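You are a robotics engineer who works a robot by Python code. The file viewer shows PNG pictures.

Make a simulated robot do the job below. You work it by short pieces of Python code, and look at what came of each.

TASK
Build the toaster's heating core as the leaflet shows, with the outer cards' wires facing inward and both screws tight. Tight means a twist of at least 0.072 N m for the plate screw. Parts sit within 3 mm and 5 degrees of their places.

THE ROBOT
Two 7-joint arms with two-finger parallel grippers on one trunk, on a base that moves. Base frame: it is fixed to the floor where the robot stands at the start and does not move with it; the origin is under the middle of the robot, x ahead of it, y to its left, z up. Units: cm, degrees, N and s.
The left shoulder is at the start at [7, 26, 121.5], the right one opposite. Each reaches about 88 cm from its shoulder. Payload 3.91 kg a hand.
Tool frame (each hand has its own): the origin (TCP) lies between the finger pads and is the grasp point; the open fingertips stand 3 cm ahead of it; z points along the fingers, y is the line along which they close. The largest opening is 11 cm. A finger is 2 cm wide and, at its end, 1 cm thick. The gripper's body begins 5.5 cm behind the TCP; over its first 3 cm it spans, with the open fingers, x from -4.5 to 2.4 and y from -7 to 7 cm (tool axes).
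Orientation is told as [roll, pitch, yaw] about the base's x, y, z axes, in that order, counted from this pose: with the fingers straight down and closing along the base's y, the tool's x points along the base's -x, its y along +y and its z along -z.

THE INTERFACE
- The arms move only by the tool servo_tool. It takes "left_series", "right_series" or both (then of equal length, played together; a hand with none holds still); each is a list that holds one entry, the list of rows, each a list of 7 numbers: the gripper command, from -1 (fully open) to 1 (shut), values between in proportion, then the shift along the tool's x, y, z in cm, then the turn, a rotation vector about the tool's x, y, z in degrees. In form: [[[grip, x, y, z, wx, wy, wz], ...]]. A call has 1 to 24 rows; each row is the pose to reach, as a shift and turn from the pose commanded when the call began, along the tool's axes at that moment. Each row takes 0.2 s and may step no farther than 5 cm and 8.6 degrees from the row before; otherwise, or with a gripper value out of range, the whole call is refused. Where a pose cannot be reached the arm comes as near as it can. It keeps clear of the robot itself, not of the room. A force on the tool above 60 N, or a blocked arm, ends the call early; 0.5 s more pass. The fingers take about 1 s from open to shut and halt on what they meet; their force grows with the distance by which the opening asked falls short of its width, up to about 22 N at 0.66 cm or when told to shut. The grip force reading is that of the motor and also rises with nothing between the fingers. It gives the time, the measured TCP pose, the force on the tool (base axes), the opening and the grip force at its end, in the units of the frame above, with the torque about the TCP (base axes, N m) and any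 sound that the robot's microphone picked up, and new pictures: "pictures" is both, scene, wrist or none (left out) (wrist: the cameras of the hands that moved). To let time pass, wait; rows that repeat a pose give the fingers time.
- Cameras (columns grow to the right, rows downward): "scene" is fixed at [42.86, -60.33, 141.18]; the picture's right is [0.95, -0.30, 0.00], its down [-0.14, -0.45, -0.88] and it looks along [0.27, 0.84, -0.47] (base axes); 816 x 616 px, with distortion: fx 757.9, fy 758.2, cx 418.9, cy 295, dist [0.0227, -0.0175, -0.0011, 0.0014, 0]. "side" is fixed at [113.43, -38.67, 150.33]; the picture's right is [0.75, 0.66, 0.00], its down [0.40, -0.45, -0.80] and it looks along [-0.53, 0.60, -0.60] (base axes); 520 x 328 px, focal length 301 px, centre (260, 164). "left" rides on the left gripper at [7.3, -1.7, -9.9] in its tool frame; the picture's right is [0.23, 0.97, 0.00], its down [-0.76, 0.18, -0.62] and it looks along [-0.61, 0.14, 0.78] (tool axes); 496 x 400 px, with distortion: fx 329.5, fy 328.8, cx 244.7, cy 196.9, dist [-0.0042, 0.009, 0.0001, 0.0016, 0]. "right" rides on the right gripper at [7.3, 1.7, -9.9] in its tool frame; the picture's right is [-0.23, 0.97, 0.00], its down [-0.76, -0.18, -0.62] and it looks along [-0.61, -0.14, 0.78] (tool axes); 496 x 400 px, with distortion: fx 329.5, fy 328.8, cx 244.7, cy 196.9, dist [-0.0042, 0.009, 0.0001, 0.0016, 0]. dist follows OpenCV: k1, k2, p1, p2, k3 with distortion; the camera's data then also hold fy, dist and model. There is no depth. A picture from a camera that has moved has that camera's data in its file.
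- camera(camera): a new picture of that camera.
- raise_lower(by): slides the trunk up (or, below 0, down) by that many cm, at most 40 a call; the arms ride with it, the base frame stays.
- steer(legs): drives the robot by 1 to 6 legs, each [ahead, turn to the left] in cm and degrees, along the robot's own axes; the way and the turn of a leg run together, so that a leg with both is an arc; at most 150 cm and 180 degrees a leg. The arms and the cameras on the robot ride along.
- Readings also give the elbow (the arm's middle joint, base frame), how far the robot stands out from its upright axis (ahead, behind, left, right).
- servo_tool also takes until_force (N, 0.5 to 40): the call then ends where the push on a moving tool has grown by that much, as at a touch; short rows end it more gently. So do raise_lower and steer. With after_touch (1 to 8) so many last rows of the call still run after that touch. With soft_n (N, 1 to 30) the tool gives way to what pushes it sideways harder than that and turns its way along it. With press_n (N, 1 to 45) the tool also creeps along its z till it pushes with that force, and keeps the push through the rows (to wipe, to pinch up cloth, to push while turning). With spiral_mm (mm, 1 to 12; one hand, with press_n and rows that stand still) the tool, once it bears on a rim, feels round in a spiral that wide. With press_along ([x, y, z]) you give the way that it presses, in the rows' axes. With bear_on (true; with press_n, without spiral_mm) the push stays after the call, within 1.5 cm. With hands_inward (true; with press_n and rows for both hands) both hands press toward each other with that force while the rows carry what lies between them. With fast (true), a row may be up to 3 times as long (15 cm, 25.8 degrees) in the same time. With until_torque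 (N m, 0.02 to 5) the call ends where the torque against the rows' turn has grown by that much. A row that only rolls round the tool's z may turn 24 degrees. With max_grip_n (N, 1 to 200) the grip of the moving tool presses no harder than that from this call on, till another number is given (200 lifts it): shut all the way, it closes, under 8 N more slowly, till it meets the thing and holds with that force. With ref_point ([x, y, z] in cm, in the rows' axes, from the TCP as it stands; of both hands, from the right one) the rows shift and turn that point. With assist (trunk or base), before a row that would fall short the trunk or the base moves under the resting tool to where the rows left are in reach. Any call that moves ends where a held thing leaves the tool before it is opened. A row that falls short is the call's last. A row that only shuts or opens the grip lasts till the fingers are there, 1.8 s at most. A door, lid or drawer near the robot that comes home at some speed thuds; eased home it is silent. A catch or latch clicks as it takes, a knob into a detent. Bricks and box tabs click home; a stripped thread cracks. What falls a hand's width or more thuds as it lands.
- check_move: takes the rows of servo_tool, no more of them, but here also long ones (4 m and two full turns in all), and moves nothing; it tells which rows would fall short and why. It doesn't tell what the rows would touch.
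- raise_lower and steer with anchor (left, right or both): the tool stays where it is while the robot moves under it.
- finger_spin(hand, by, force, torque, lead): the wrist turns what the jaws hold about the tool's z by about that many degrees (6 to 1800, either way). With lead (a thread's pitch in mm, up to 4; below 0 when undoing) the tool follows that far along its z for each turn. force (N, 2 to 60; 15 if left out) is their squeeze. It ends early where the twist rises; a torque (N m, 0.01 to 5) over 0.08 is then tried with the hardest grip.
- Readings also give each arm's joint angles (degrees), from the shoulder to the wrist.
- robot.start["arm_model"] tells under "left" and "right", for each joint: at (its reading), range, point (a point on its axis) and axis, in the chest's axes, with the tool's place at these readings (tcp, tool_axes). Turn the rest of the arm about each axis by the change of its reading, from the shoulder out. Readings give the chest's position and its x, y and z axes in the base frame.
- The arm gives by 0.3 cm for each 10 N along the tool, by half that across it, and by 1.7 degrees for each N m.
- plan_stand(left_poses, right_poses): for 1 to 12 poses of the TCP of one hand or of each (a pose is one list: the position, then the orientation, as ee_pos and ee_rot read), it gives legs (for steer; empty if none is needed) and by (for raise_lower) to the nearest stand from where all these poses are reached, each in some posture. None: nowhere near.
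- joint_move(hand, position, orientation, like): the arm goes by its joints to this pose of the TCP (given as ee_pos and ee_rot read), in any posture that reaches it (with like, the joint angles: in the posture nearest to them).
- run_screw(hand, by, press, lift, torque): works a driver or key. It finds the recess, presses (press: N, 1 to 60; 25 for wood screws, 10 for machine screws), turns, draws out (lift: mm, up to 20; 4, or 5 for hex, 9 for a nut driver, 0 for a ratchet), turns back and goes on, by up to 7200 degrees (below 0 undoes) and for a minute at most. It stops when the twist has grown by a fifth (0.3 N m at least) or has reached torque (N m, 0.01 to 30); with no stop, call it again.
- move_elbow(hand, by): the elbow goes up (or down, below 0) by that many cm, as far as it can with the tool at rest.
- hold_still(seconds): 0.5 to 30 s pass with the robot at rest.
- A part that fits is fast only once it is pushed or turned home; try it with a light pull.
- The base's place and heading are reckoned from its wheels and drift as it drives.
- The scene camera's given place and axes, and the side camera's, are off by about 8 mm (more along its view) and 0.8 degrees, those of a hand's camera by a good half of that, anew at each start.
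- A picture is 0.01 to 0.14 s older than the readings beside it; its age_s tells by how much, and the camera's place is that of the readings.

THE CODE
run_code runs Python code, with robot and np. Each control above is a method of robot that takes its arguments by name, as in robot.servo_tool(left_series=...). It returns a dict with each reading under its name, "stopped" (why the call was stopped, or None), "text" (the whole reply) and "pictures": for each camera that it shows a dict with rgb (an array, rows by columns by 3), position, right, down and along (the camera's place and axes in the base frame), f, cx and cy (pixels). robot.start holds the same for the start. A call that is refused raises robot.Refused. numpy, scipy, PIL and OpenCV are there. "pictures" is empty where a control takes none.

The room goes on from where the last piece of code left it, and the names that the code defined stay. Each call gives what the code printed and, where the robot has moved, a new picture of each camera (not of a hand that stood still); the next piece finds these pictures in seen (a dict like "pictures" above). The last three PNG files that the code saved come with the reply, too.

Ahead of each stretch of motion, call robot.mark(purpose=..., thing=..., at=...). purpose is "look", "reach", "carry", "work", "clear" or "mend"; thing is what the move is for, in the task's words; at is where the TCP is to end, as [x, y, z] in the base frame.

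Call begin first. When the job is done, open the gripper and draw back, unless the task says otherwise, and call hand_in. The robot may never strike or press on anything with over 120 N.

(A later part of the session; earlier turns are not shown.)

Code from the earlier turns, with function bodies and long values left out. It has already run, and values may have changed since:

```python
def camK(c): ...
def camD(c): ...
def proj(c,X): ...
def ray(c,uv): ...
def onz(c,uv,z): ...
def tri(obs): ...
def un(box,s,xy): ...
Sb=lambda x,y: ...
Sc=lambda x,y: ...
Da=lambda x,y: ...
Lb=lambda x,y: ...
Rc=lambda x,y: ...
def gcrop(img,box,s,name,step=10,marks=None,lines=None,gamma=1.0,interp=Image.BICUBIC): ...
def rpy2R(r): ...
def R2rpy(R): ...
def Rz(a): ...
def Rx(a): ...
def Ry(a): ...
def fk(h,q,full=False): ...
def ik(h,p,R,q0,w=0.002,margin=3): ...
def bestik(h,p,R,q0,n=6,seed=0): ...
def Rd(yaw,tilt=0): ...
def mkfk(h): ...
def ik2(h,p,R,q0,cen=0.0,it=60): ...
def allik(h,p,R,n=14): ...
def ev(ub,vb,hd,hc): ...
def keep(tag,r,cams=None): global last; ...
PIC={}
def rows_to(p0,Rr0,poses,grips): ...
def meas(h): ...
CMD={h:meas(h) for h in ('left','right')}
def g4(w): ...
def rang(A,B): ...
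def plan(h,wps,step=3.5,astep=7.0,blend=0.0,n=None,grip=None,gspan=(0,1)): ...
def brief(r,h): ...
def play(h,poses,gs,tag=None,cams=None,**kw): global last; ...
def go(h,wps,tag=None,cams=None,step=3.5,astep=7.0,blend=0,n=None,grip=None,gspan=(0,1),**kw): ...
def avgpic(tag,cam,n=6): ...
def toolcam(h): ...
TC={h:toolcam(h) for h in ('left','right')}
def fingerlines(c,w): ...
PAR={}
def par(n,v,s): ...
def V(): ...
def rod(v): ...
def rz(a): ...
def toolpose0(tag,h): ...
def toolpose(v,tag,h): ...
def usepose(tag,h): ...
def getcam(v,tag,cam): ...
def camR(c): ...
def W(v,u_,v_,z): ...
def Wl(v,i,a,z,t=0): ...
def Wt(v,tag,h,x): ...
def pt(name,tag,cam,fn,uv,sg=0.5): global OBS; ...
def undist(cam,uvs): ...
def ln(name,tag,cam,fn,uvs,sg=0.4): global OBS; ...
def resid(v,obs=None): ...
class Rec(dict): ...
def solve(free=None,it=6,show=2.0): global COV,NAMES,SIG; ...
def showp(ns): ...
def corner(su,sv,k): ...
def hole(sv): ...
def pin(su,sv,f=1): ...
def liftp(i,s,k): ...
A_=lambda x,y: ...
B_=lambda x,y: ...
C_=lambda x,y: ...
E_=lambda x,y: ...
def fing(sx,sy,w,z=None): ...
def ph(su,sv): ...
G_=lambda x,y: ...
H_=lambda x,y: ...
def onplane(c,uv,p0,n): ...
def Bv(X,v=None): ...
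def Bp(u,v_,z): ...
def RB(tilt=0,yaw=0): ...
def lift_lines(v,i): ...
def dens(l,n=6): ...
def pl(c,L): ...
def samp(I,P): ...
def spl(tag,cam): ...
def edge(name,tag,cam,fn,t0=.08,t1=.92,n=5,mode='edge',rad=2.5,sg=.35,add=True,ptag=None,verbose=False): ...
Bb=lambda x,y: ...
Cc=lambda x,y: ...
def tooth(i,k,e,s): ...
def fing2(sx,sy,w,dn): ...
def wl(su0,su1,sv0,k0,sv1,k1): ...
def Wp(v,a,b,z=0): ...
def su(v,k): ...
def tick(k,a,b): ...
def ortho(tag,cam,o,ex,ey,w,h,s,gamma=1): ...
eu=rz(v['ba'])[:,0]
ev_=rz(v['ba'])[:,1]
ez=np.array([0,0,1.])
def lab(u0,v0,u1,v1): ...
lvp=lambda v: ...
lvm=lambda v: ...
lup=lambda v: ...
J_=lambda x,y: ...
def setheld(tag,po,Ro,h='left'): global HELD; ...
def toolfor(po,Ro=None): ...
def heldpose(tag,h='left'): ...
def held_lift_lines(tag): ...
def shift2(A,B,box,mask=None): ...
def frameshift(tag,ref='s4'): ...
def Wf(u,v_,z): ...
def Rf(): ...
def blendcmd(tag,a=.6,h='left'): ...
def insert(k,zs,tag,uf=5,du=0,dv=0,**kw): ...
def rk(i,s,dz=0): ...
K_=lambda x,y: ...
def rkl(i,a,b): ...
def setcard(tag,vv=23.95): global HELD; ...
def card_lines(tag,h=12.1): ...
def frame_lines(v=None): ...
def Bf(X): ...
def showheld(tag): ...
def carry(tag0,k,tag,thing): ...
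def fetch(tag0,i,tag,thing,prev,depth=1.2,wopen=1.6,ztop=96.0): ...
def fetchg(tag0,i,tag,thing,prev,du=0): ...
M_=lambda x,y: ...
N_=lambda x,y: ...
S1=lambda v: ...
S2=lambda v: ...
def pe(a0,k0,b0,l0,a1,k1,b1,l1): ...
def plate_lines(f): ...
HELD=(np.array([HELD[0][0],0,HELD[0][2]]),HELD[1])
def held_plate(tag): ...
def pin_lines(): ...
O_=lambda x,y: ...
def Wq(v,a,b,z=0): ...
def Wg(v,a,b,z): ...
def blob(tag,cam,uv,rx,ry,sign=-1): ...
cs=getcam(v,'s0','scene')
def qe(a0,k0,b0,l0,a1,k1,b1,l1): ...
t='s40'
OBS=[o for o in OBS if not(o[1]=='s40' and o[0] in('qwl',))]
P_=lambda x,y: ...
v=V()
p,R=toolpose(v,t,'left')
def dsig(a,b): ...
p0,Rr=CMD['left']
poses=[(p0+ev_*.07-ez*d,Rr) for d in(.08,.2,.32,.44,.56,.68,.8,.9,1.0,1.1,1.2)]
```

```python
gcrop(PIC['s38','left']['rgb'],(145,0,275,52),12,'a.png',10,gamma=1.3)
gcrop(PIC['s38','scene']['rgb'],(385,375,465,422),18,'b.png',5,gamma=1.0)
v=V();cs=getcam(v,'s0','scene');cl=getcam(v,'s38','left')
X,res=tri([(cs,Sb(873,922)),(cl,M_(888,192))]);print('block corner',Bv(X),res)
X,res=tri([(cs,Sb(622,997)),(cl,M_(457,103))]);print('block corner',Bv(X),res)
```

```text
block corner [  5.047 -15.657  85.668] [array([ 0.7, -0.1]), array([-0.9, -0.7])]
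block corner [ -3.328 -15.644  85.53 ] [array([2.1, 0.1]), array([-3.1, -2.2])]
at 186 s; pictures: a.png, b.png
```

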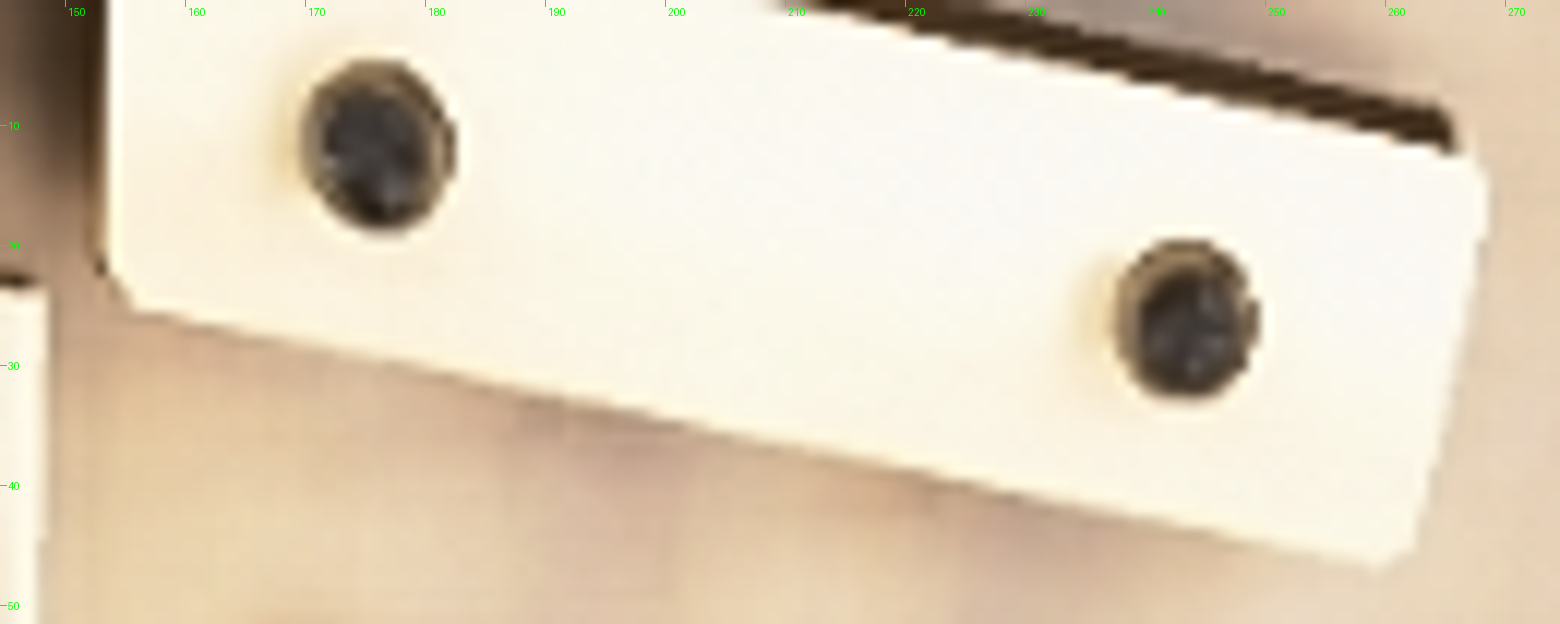

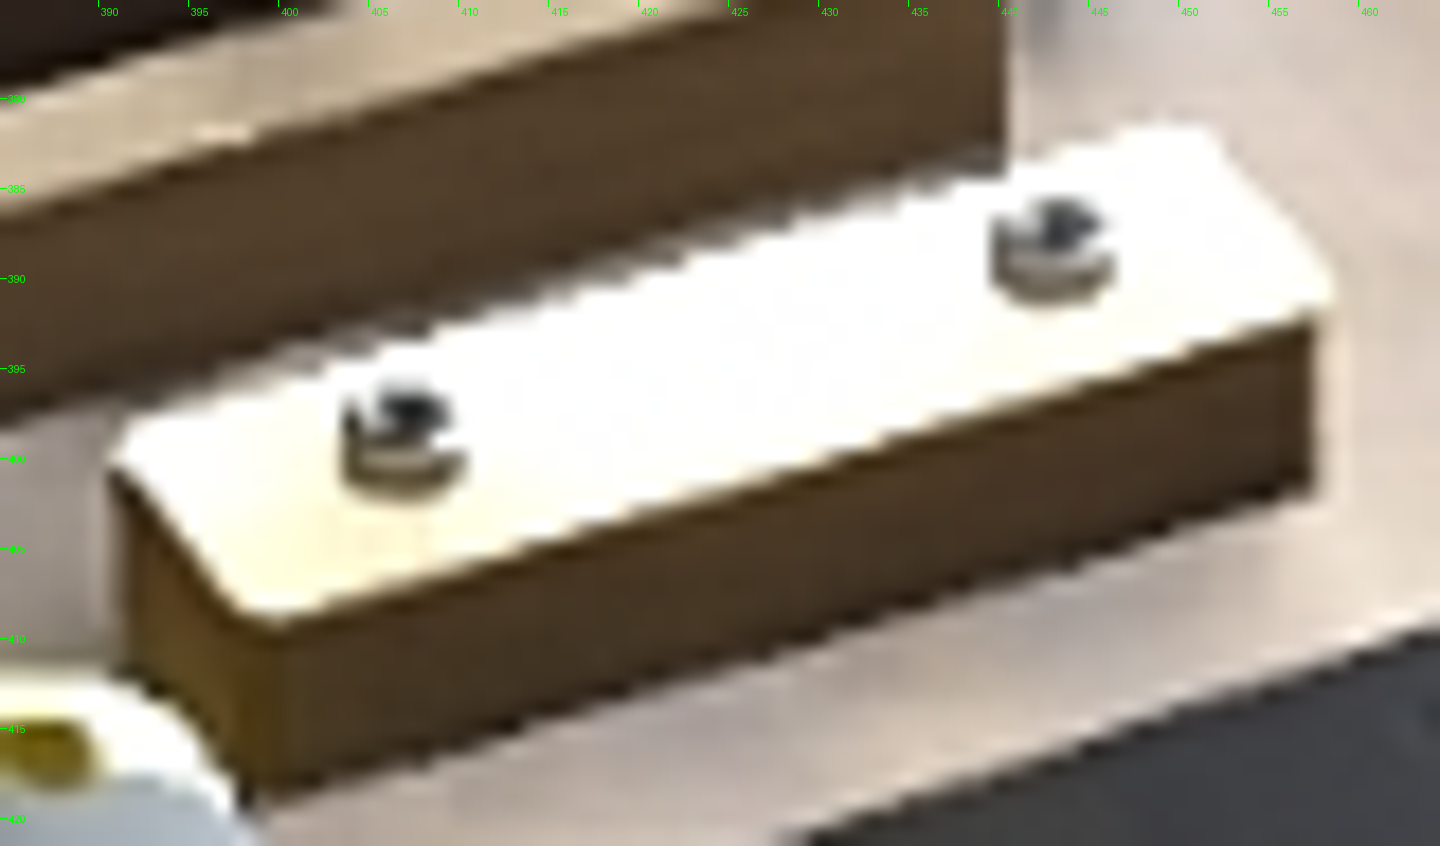

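```python
v=V();cs=getcam(v,'s0','scene');tp,tR=toolpose(v,'s0','right')
for n,xy,y in [('cam low',(172,375),.6),('tip',(745,1062),-6.4),('body',(560,652),-5.2)]:
    print(n,tR.T@(onplane(cs,un((60,0),4,xy),tp+tR@[0,y,0],tR[:,1])-tp))
CMD['left']=toolpose(v,'s41','left');p0,Rr=CMD['left']
robot.mark(purpose='clear',thing='top plate',at=list(map(float,p0+ez*2)))
play('left',[(p0,Rr),(p0+ez*.6,Rr),(p0+ez*2.0,Rr)],[g4(3.8)]*3,tag='s42',cams=['left','scene'])
Rg=RB(1.5);hd=W(v,v['s2u'],v['s2v'],85.45);pg=hd-Rg[:,2]*3
robot.mark(purpose='reach',thing='plate screw',at=list(map(float,pg)))
r=go('left',[(p0+ez*3.5-ev_*1.5,Rr),(np.r_[pg[:2],103.5],Rg),(pg+ez*2.0,Rg)],step=2.6,blend=1.0,grip=g4(1.9),gspan=(.2,.8),tag='s43')
avgpic('s43','left',3);avgpic('s43','scene',3)
def circ(X,r,n=17): return [X+r*np.array([np.cos(a),np.sin(a),0]) for a in np.linspace(0,6.283,n)]
SL=[circ(W(v,v[k+'u'],v[k+'v'],z),.475) for k in('s1','s2') for z in(85.45,85.75)]
gcrop(PIC['s43','left']['rgb'],(100,0,350,200),6,'a.png',10,lines=pl(getcam(v,'s43','left'),SL))
gcrop(PIC['s43','scene']['rgb'],(370,250,500,420),7,'b.png',10,gamma=.7,lines=pl(getcam(v,'s43','scene'),SL))
print(Bv(pg+ez*2),Bv(toolpose(v,'s43','left')[0]))
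```

```text
cam low [ 8.48   0.6   -9.849]
tip [-0.009 -6.4    2.844]
body [ 2.277 -5.2   -5.532]
t=186.9 left B=[ -0.082  -0.112 102.33 ] rot=[-0.2, 0.0, -82.4] F=[0.0, -0.3, 0.1] T=[-0.01, -0.04, 0.0] w=3.75 gf=0.1 q=[98.4, 27.3, -114.7, 118.7, -68.1, -2.9, 89.1] chestz=133.94 stopped=None ["left joints allow a turn about the tool's z of: [260.0, -80.0]"]
t=190.2 left B=[  3.411 -14.757  90.58 ] rot=[-0.2, 1.4, -82.3] F=[0.4, -0.4, -0.8] T=[-0.04, 0.02, 0.03] w=1.9 gf=0.0 q=[84.1, 1.5, -118.4, 86.9, -62.6, -4.4, 85.8] chestz=133.93 stopped=None ["left joints allow a turn about the tool's z of: [270.0, -90.0]"]
[  3.467 -14.563  90.449] [  3.382 -14.709  90.441]
at 190 s; pictures: scene, left, side, a.png, b.png
```

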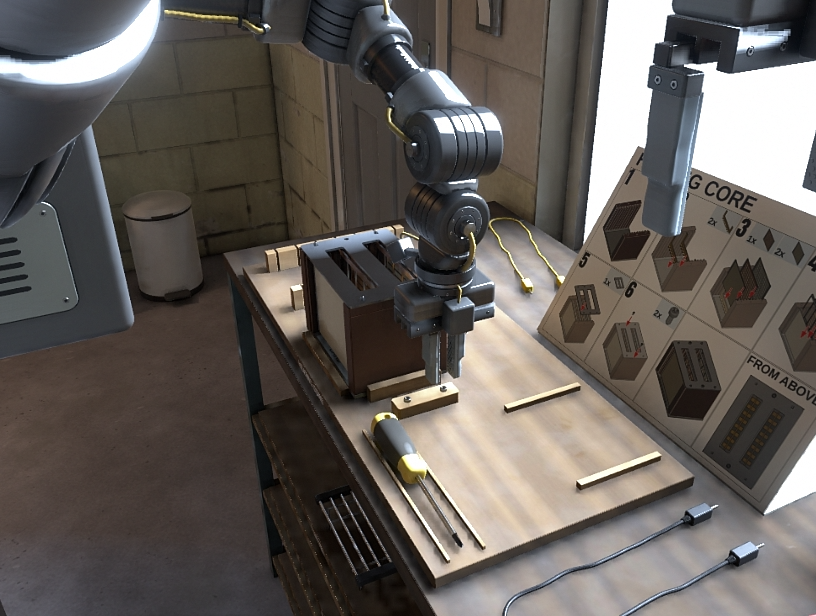

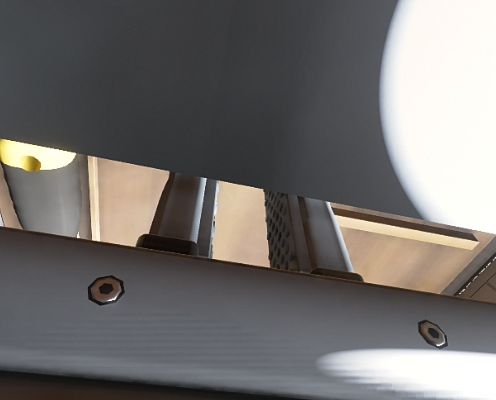

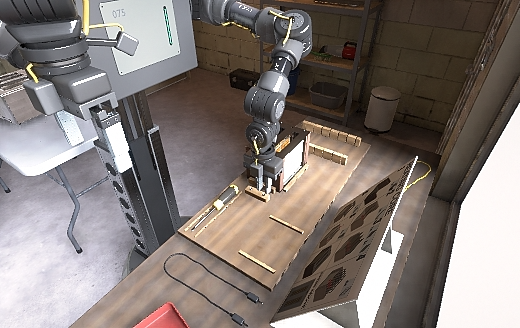

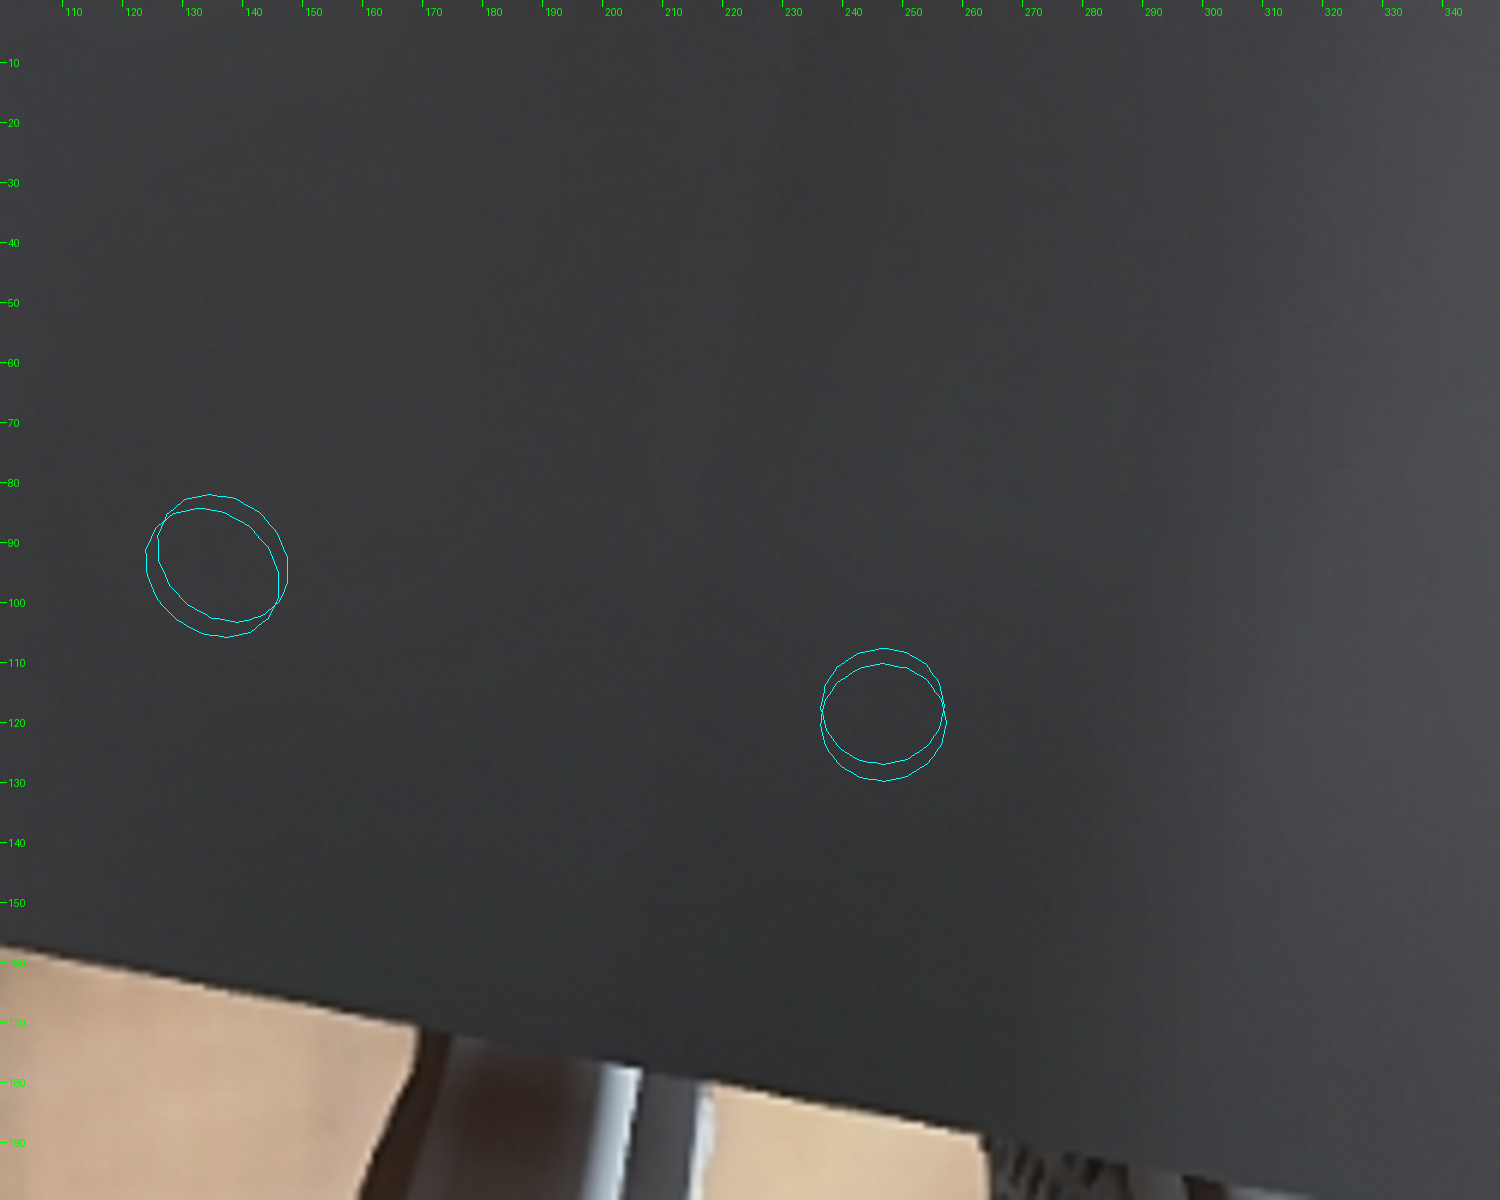

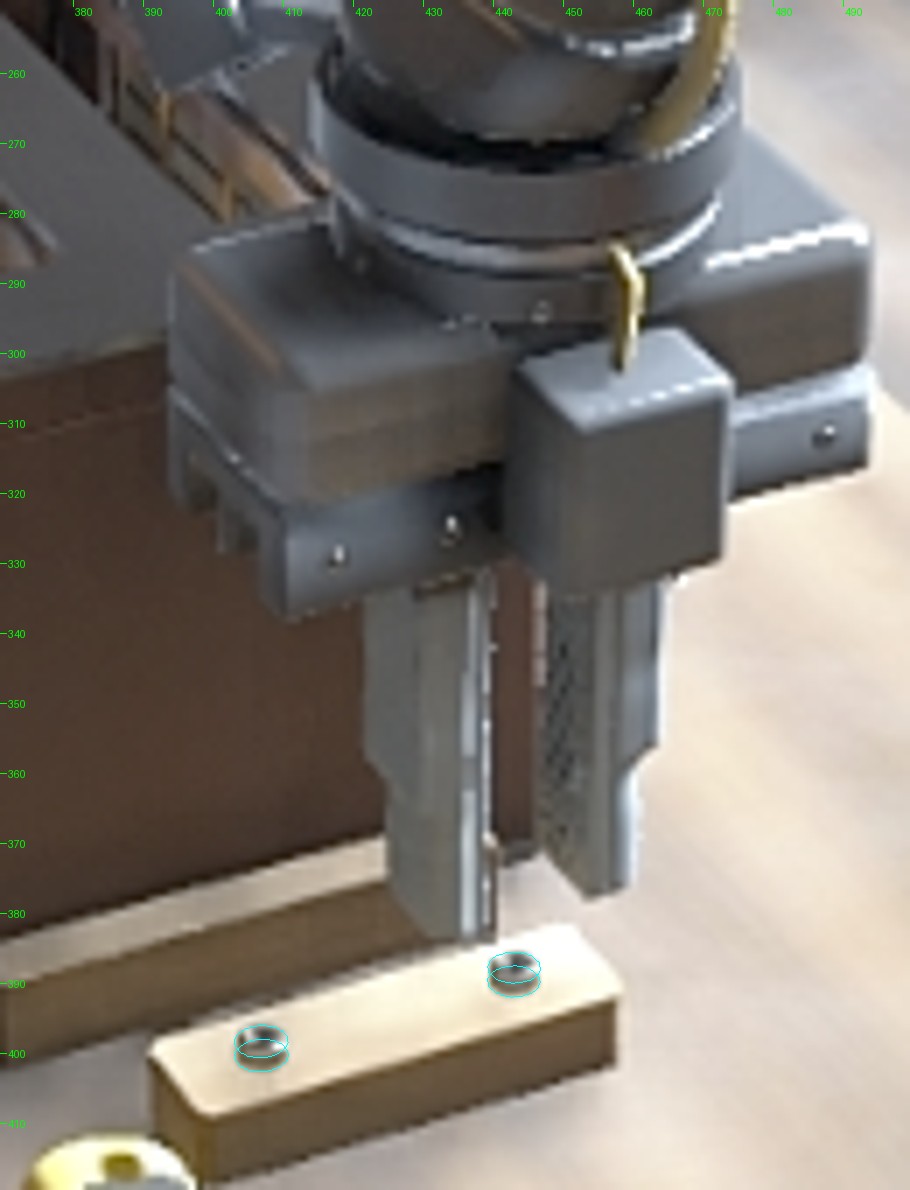

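```python
v=V();cs=getcam(v,'s0','scene');tp,tR=toolpose(v,'s43','left')
ct=TC['left'];Rc_=camR(ct)
def cube(tp,tR,back=.45,s=1.1):
    c0=ct['position']-Rc_[:,2]*(back+s);L=[]
    for ax in range(3):
        o=[a for a in range(3) if a!=ax]
        for a in(-1,1):
            for b in(-1,1):
                m=c0+Rc_[:,o[0]]*a*s+Rc_[:,o[1]]*b*s;L.append([tp+tR@(m-Rc_[:,ax]*s),tp+tR@(m+Rc_[:,ax]*s)])
    return L
L1=cube(tp,tR);print('lowest',np.min(np.array(L1)[...,2])-tp[2])
gcrop(PIC['s43','scene']['rgb'],(375,225,435,280),14,'a.png',10,gamma=.7,lines=pl(cs,L1))
tp,tR=toolpose(v,'s15','left');gcrop(PIC['s15','scene']['rgb'],(310,35,370,90),14,'b.png',10,gamma=.6,lines=pl(cs,cube(tp,tR)))
tp,tR=toolpose(v,'s43','left')
gcrop(PIC['s43','scene']['rgb'],(415,355,470,400),18,'c.png',10,gamma=.8,lines=pl(cs,[[tp+tR@[x,y,3] for x,y in[(1,s*.97),(-1,s*.97),(-1,s*1.95)]] for s in(-1,1)]+SL))
```

```text
lowest 9.758698625521518
at 190 s; pictures: a.png, b.png, c.png
```

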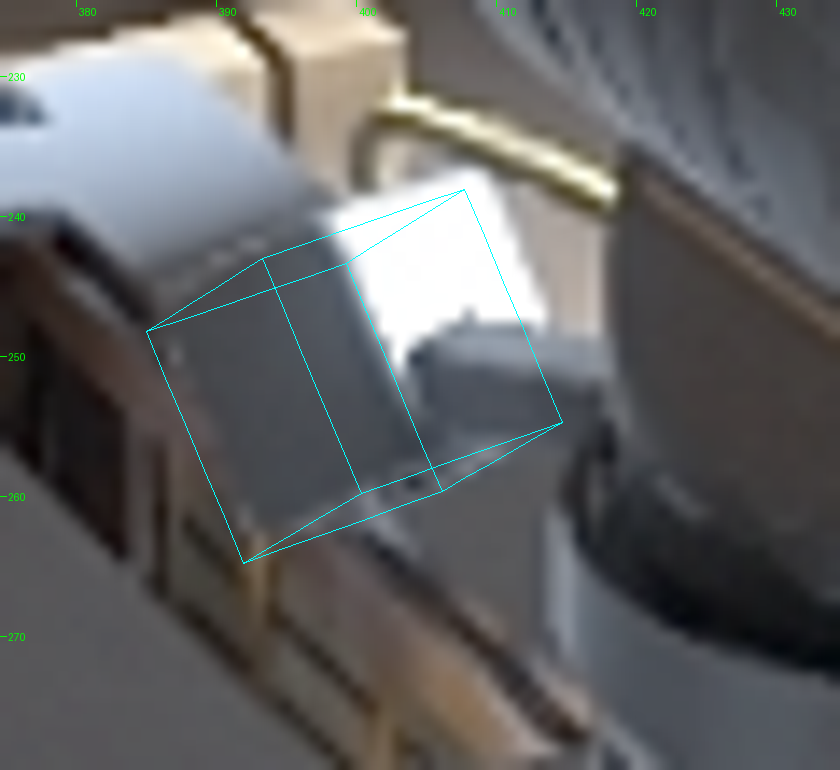

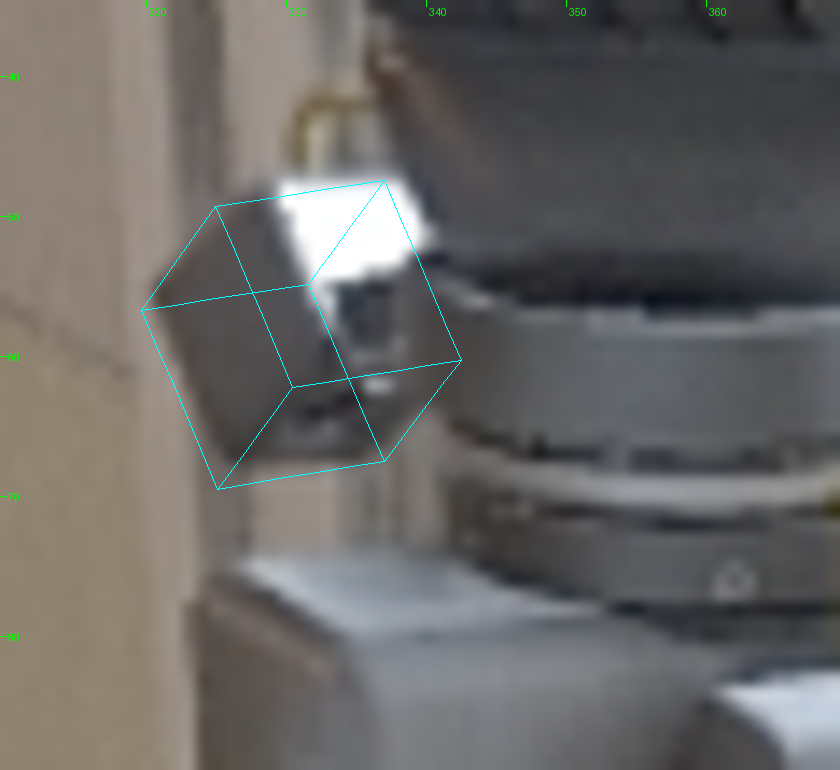

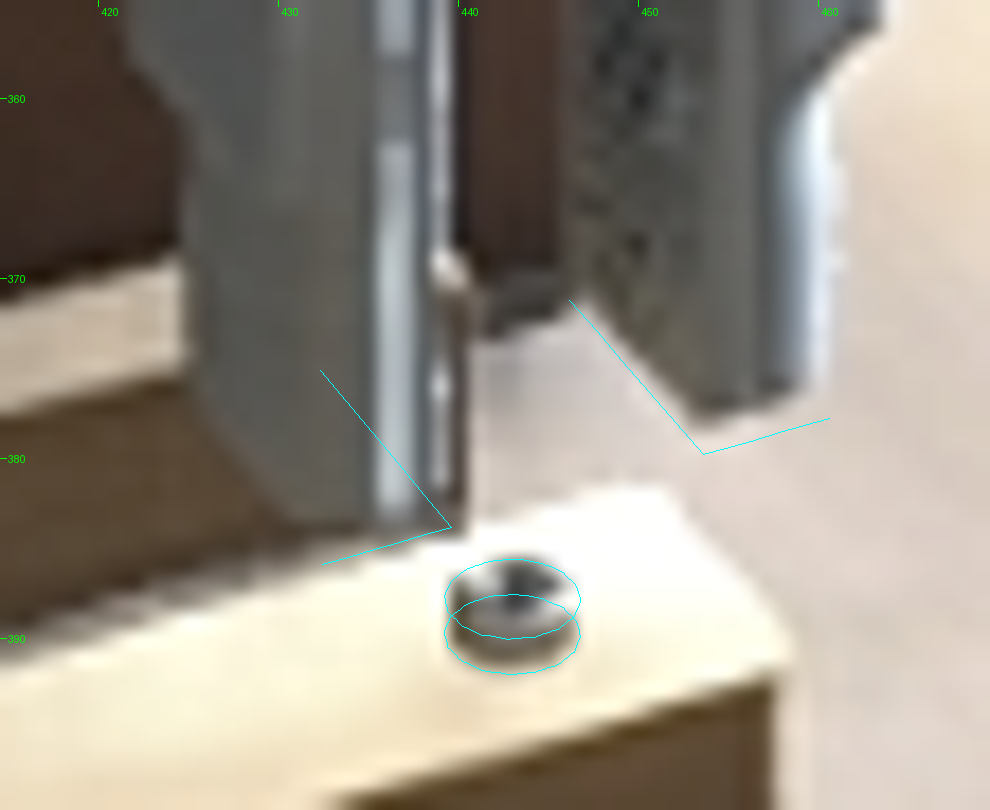

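```python
blendcmd('s43',.7)
poses=[(pg+ez*d,Rg) for d in(1.5,.9,.5,.3,.15,.03,-.08,-.19,-.3,-.41,-.52)]
r=play('left',poses,[g4(1.7)]*len(poses),tag='s44',cams=['scene'],until_force=2.5)
assert r['stopped']
CMD['left']=meas('left');p0,Rr=CMD['left']
r=play('left',[(p0,Rr)],[1.],tag='s45')
avgpic('s45','scene',3)
gcrop(PIC['s45','scene']['rgb'],(415,360,470,405),18,'c.png',10,gamma=.8)
print(Bv(pg),Bv(toolpose(V(),'s45','left')[0]))
```

```text
t=192.5 left B=[  3.495 -14.506  88.42 ] rot=[0.0, 1.5, -82.4] F=[-0.2, 0.3, -0.4] T=[-0.02, 0.0, 0.02] w=1.71 gf=0.0 q=[81.9, 1.2, -119.4, 84.3, -61.3, -5.4, 83.9] chestz=133.92 stopped=stopped in row 9 (left hand): the force on the tool changed by as much as was asked; the commanded pose now lies on the row's line, as far along as the tool got ["left joints allow a turn about the tool's z of: [270.0, -100.0]", "stopped in row 9 (left hand): the force on the tool changed by as much as was asked; the commanded pose now lies on the row's line, as far along as the tool got"]
t=193.1 left B=[  3.444 -14.509  88.42 ] rot=[0.1, 1.5, -82.4] F=[-0.5, 0.2, 0.9] T=[0.0, -0.05, -0.04] w=0.83 gf=21.7 q=[81.9, 1.2, -119.3, 84.4, -61.3, -5.4, 83.9] chestz=133.93 stopped=None ["left joints allow a turn about the tool's z of: [270.0, -100.0]"]
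[  3.467 -14.563  88.449] [  3.409 -14.505  88.38 ]
at 193 s; pictures: scene, left, side, c.png
```

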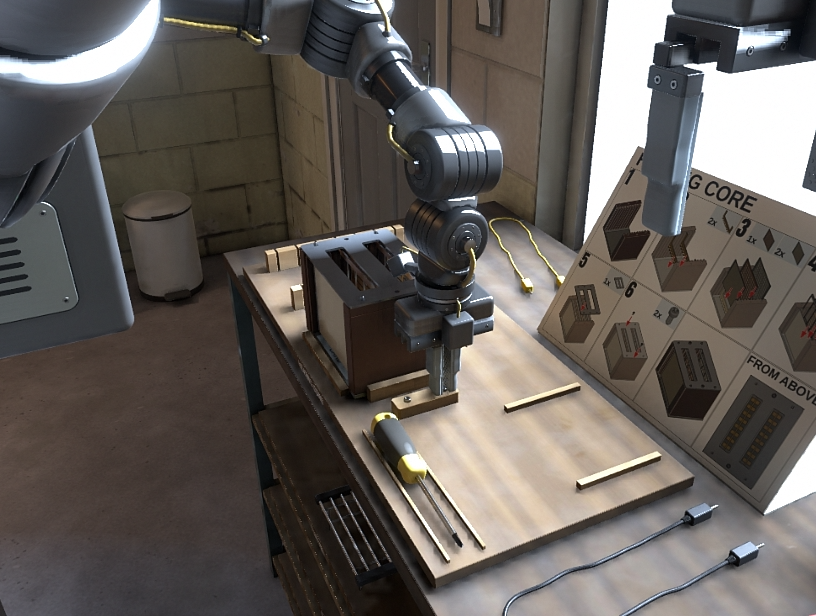

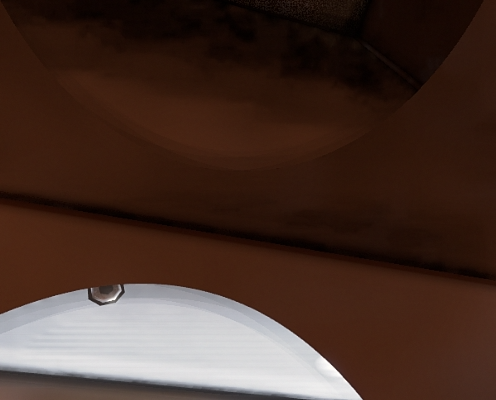

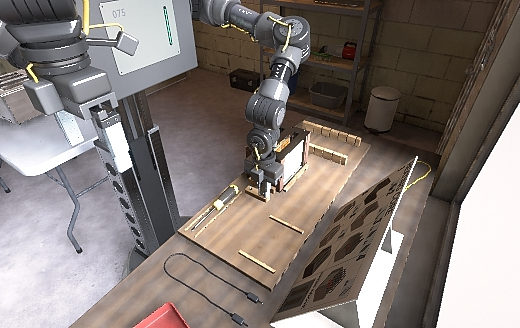

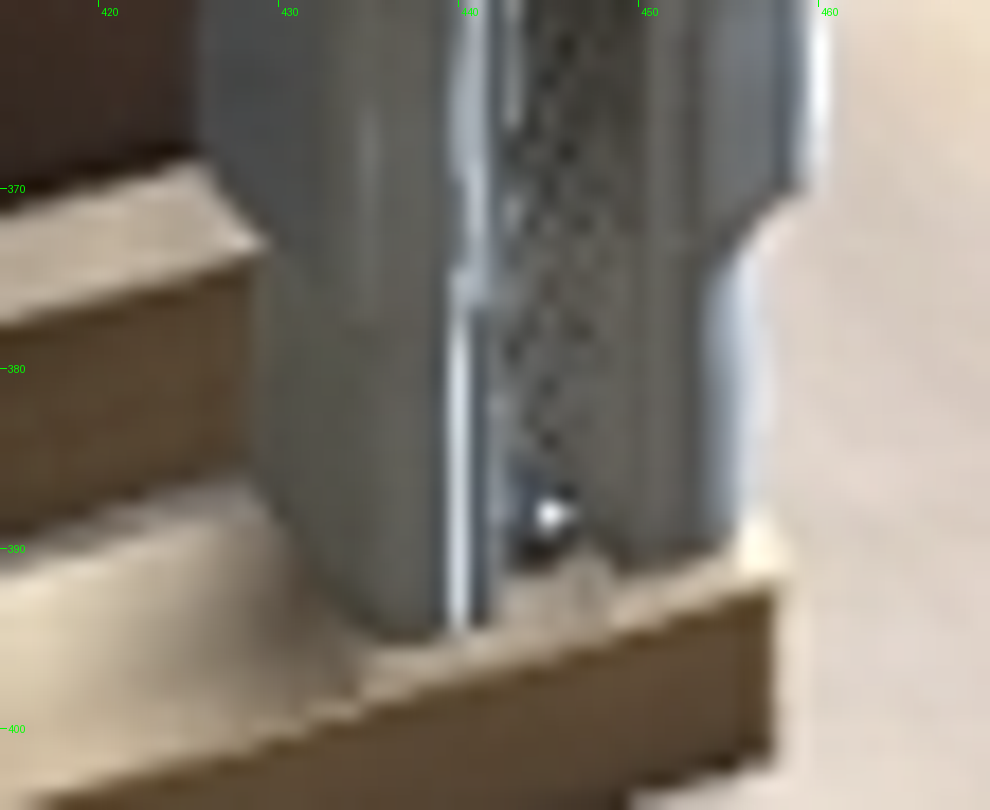

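```python
v=V();blendcmd('s45',.6);p0,Rr=CMD['left']
ZP=v['zt']+.31
Rg=RB(1.0)
pT=Wf(0,v['vh'],ZP+2.0)-Rg[:,2]*3
robot.mark(purpose='carry',thing='plate screw',at=list(map(float,pT-ez*1.2)))
poses,gs=plan('left',[(p0+ez*3,Rr),(np.r_[p0[:2],104.8],Rg),(pT+ez*1.8,Rg),(pT,Rg)],step=2.6,blend=1.0)
r=play('left',poses,gs,tag='s46')
avgpic('s46','left',3);avgpic('s46','scene',4)
print(Bf(pT),Bf(toolpose(v,'s46','left')[0]),R2rpy(toolpose(v,'s46','left')[1]))
def screw_lines(tag,L=1.0):
    p,R=toolpose(V(),tag,'left');cc=lambda z,r:[p+R@[r*np.cos(a),r*np.sin(a),z] for a in np.linspace(0,6.283,17)]
    return [cc(2.97,.46),cc(2.97+L,.25),[p+R@[0,0,2.6],p+R@[0,0,5]]]
HL=lambda b:[circ(Wf(0,b*v['vh'],ZP),.275),circ(Wf(0,b*v['vh'],v['zt']),.25)]
gcrop(PIC['s46','left']['rgb'],(200,85,300,185),11,'a.png',10,gamma=.6,lines=pl(getcam(v,'s46','left'),screw_lines('s46')+HL(1)))
gcrop(PIC['s46','left']['rgb'],(200,85,300,185),11,'b.png',10,gamma=.6)
gcrop(PIC['s46','scene']['rgb'],(320,205,375,255),18,'c.png',5,gamma=.7)
```

```text
t=197.8 left B=[ -0.073   8.594 102.75 ] rot=[0.1, 0.7, -82.4] F=[0.3, 0.3, 0.4] T=[-0.02, 0.05, -0.01] w=0.83 gf=22.7 q=[101.8, 39.4, -119.6, 120.3, -67.1, -3.2, 78.0] chestz=134.11 stopped=None ["left joints allow a turn about the tool's z of: [250.0, -90.0]"]
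[ -0.      8.611 102.622] [ -0.033   8.635 102.676] [  0.108   0.792 -82.334]
at 198 s; pictures: scene, left, side, a.png, b.png, c.png
```

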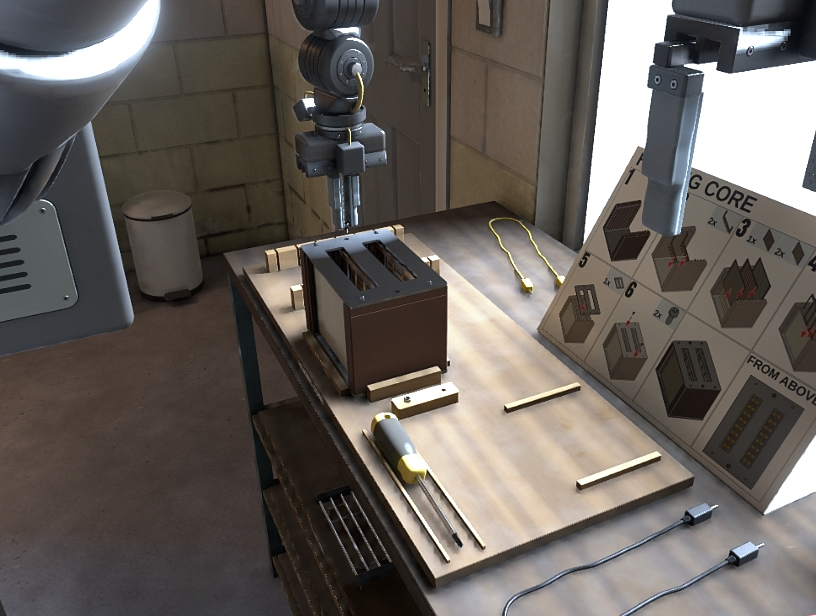

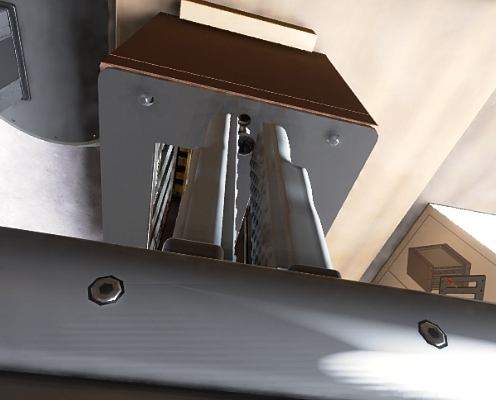

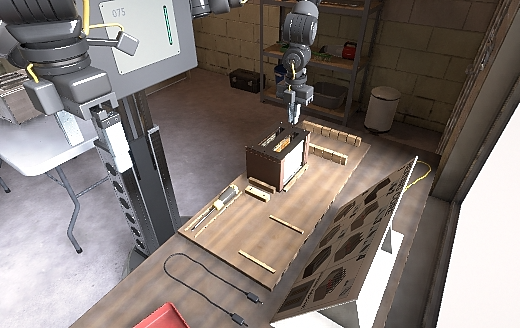

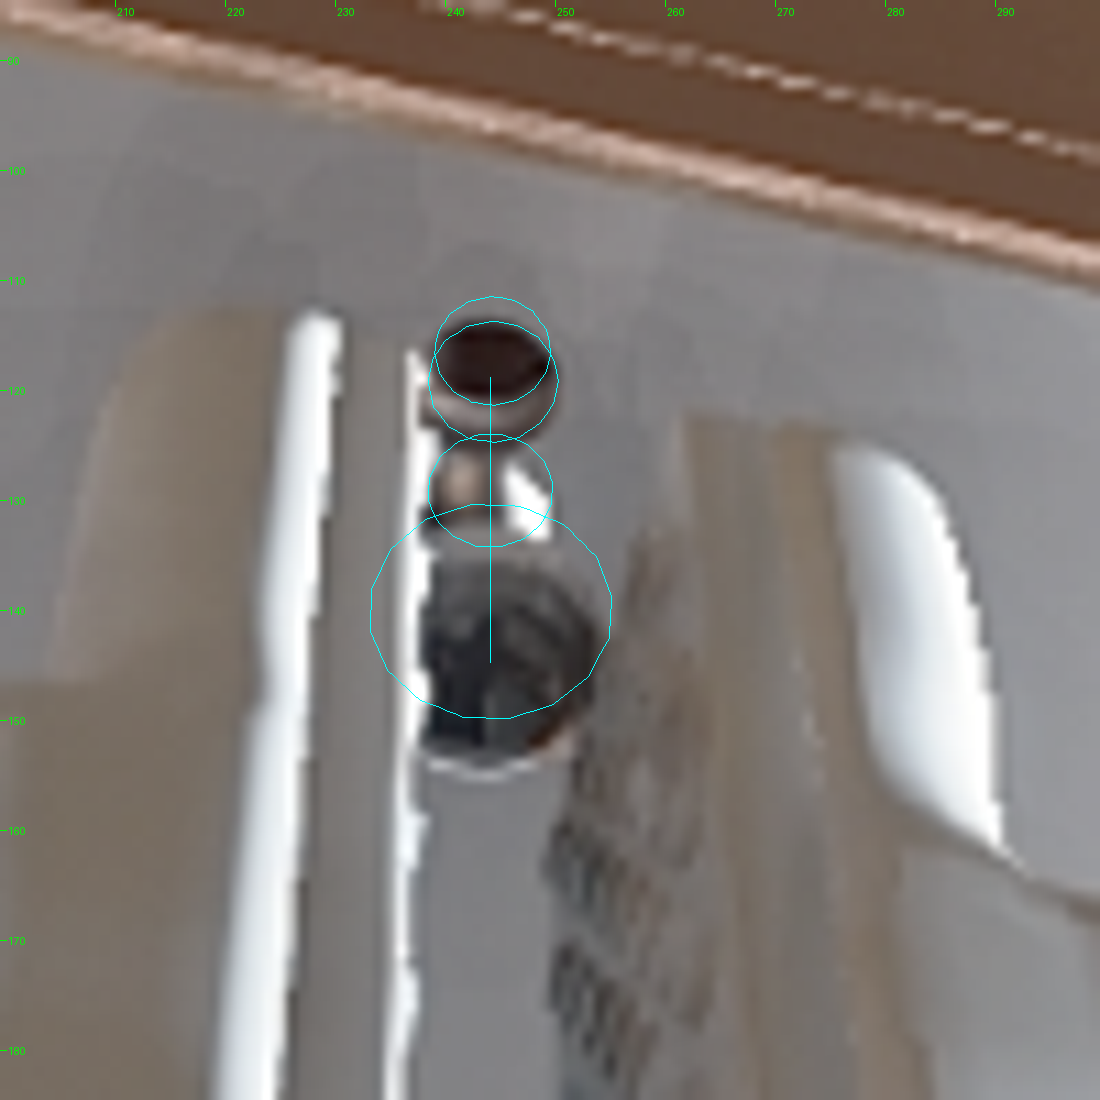

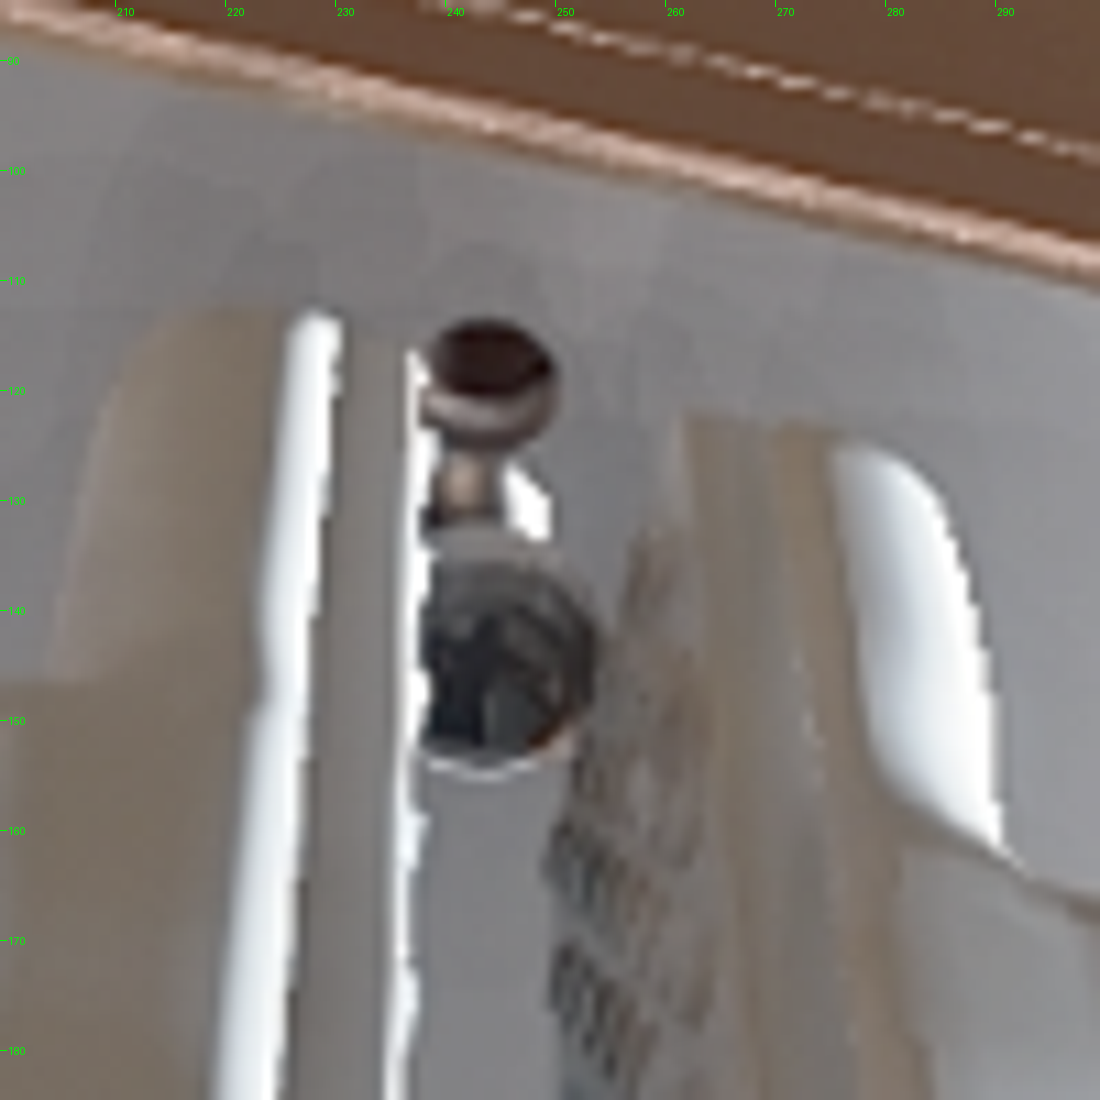

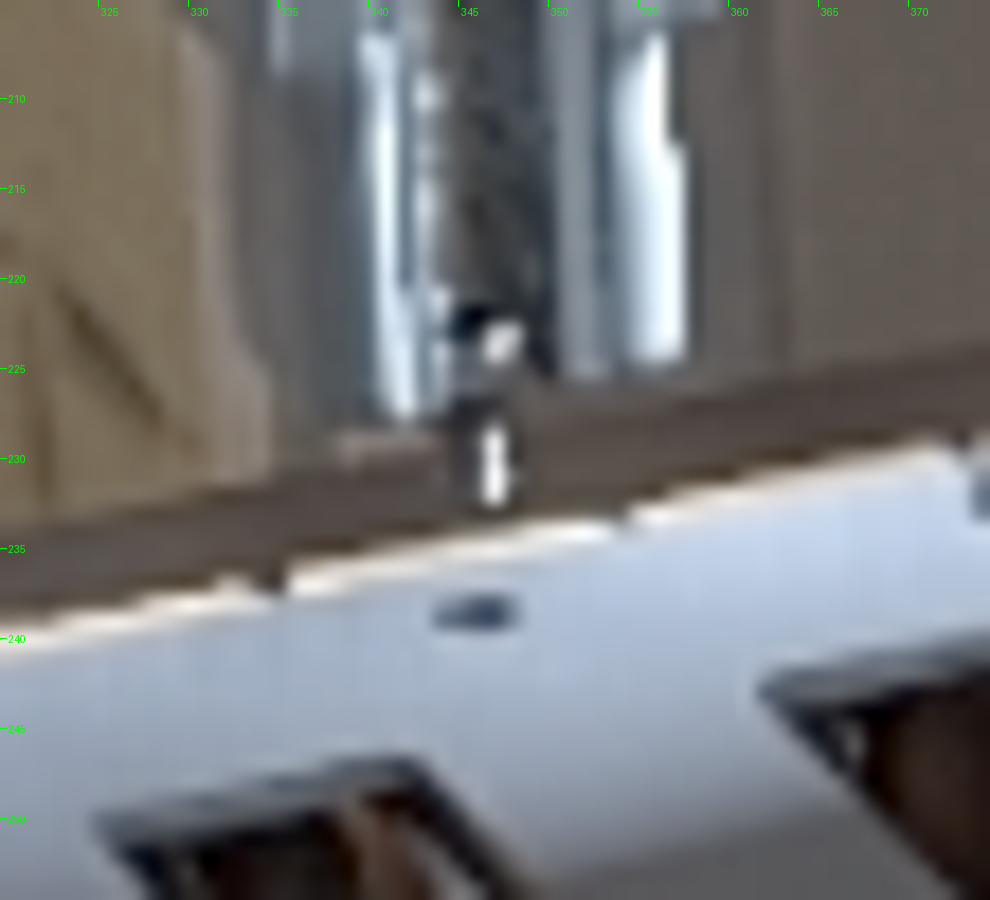

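```python
p0,Rr=CMD['left']
tp0=toolpose(V(),'s46','left')[0]
poses=[(p0+(eu+ev_)*.025-ez*d,Rr) for d in(.3,.6,.8,.95,1.07,1.19,1.31,1.43,1.55,1.67,1.79,1.9)]
r=play('left',poses,[1.]*len(poses),tag='s47',until_force=3)
avgpic('s47','left',3);avgpic('s47','scene',3)
print(Bf(toolpose(v,'s47','left')[0]),'tips over plate',toolpose(v,'s47','left')[0][2]-3-ZP)
gcrop(PIC['s47','left']['rgb'],(200,85,300,185),11,'b.png',10,gamma=.6)
gcrop(PIC['s47','scene']['rgb'],(320,205,375,255),18,'c.png',5,gamma=.7)
```

```text
t=200.2 left B=[  0.021   8.622 101.39 ] rot=[0.1, 0.7, -82.4] F=[-0.3, 0.3, -0.4] T=[0.01, 0.0, 0.0] w=0.83 gf=21.6 q=[100.0, 39.3, -119.9, 119.2, -66.5, -4.6, 76.9] chestz=134.11 stopped=stopped in row 9 (left hand): the force on the tool changed by as much as was asked; the commanded pose now lies on the row's line, as far along as the tool got ["left joints allow a turn about the tool's z of: [250.0, -90.0]", "stopped in row 9 (left hand): the force on the tool changed by as much as was asked; the commanded pose now lies on the row's line, as far along as the tool got"]
[  0.053   8.653 101.395] tips over plate 0.7726054176131214
at 200 s; pictures: scene, left, side, b.png, c.png
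```

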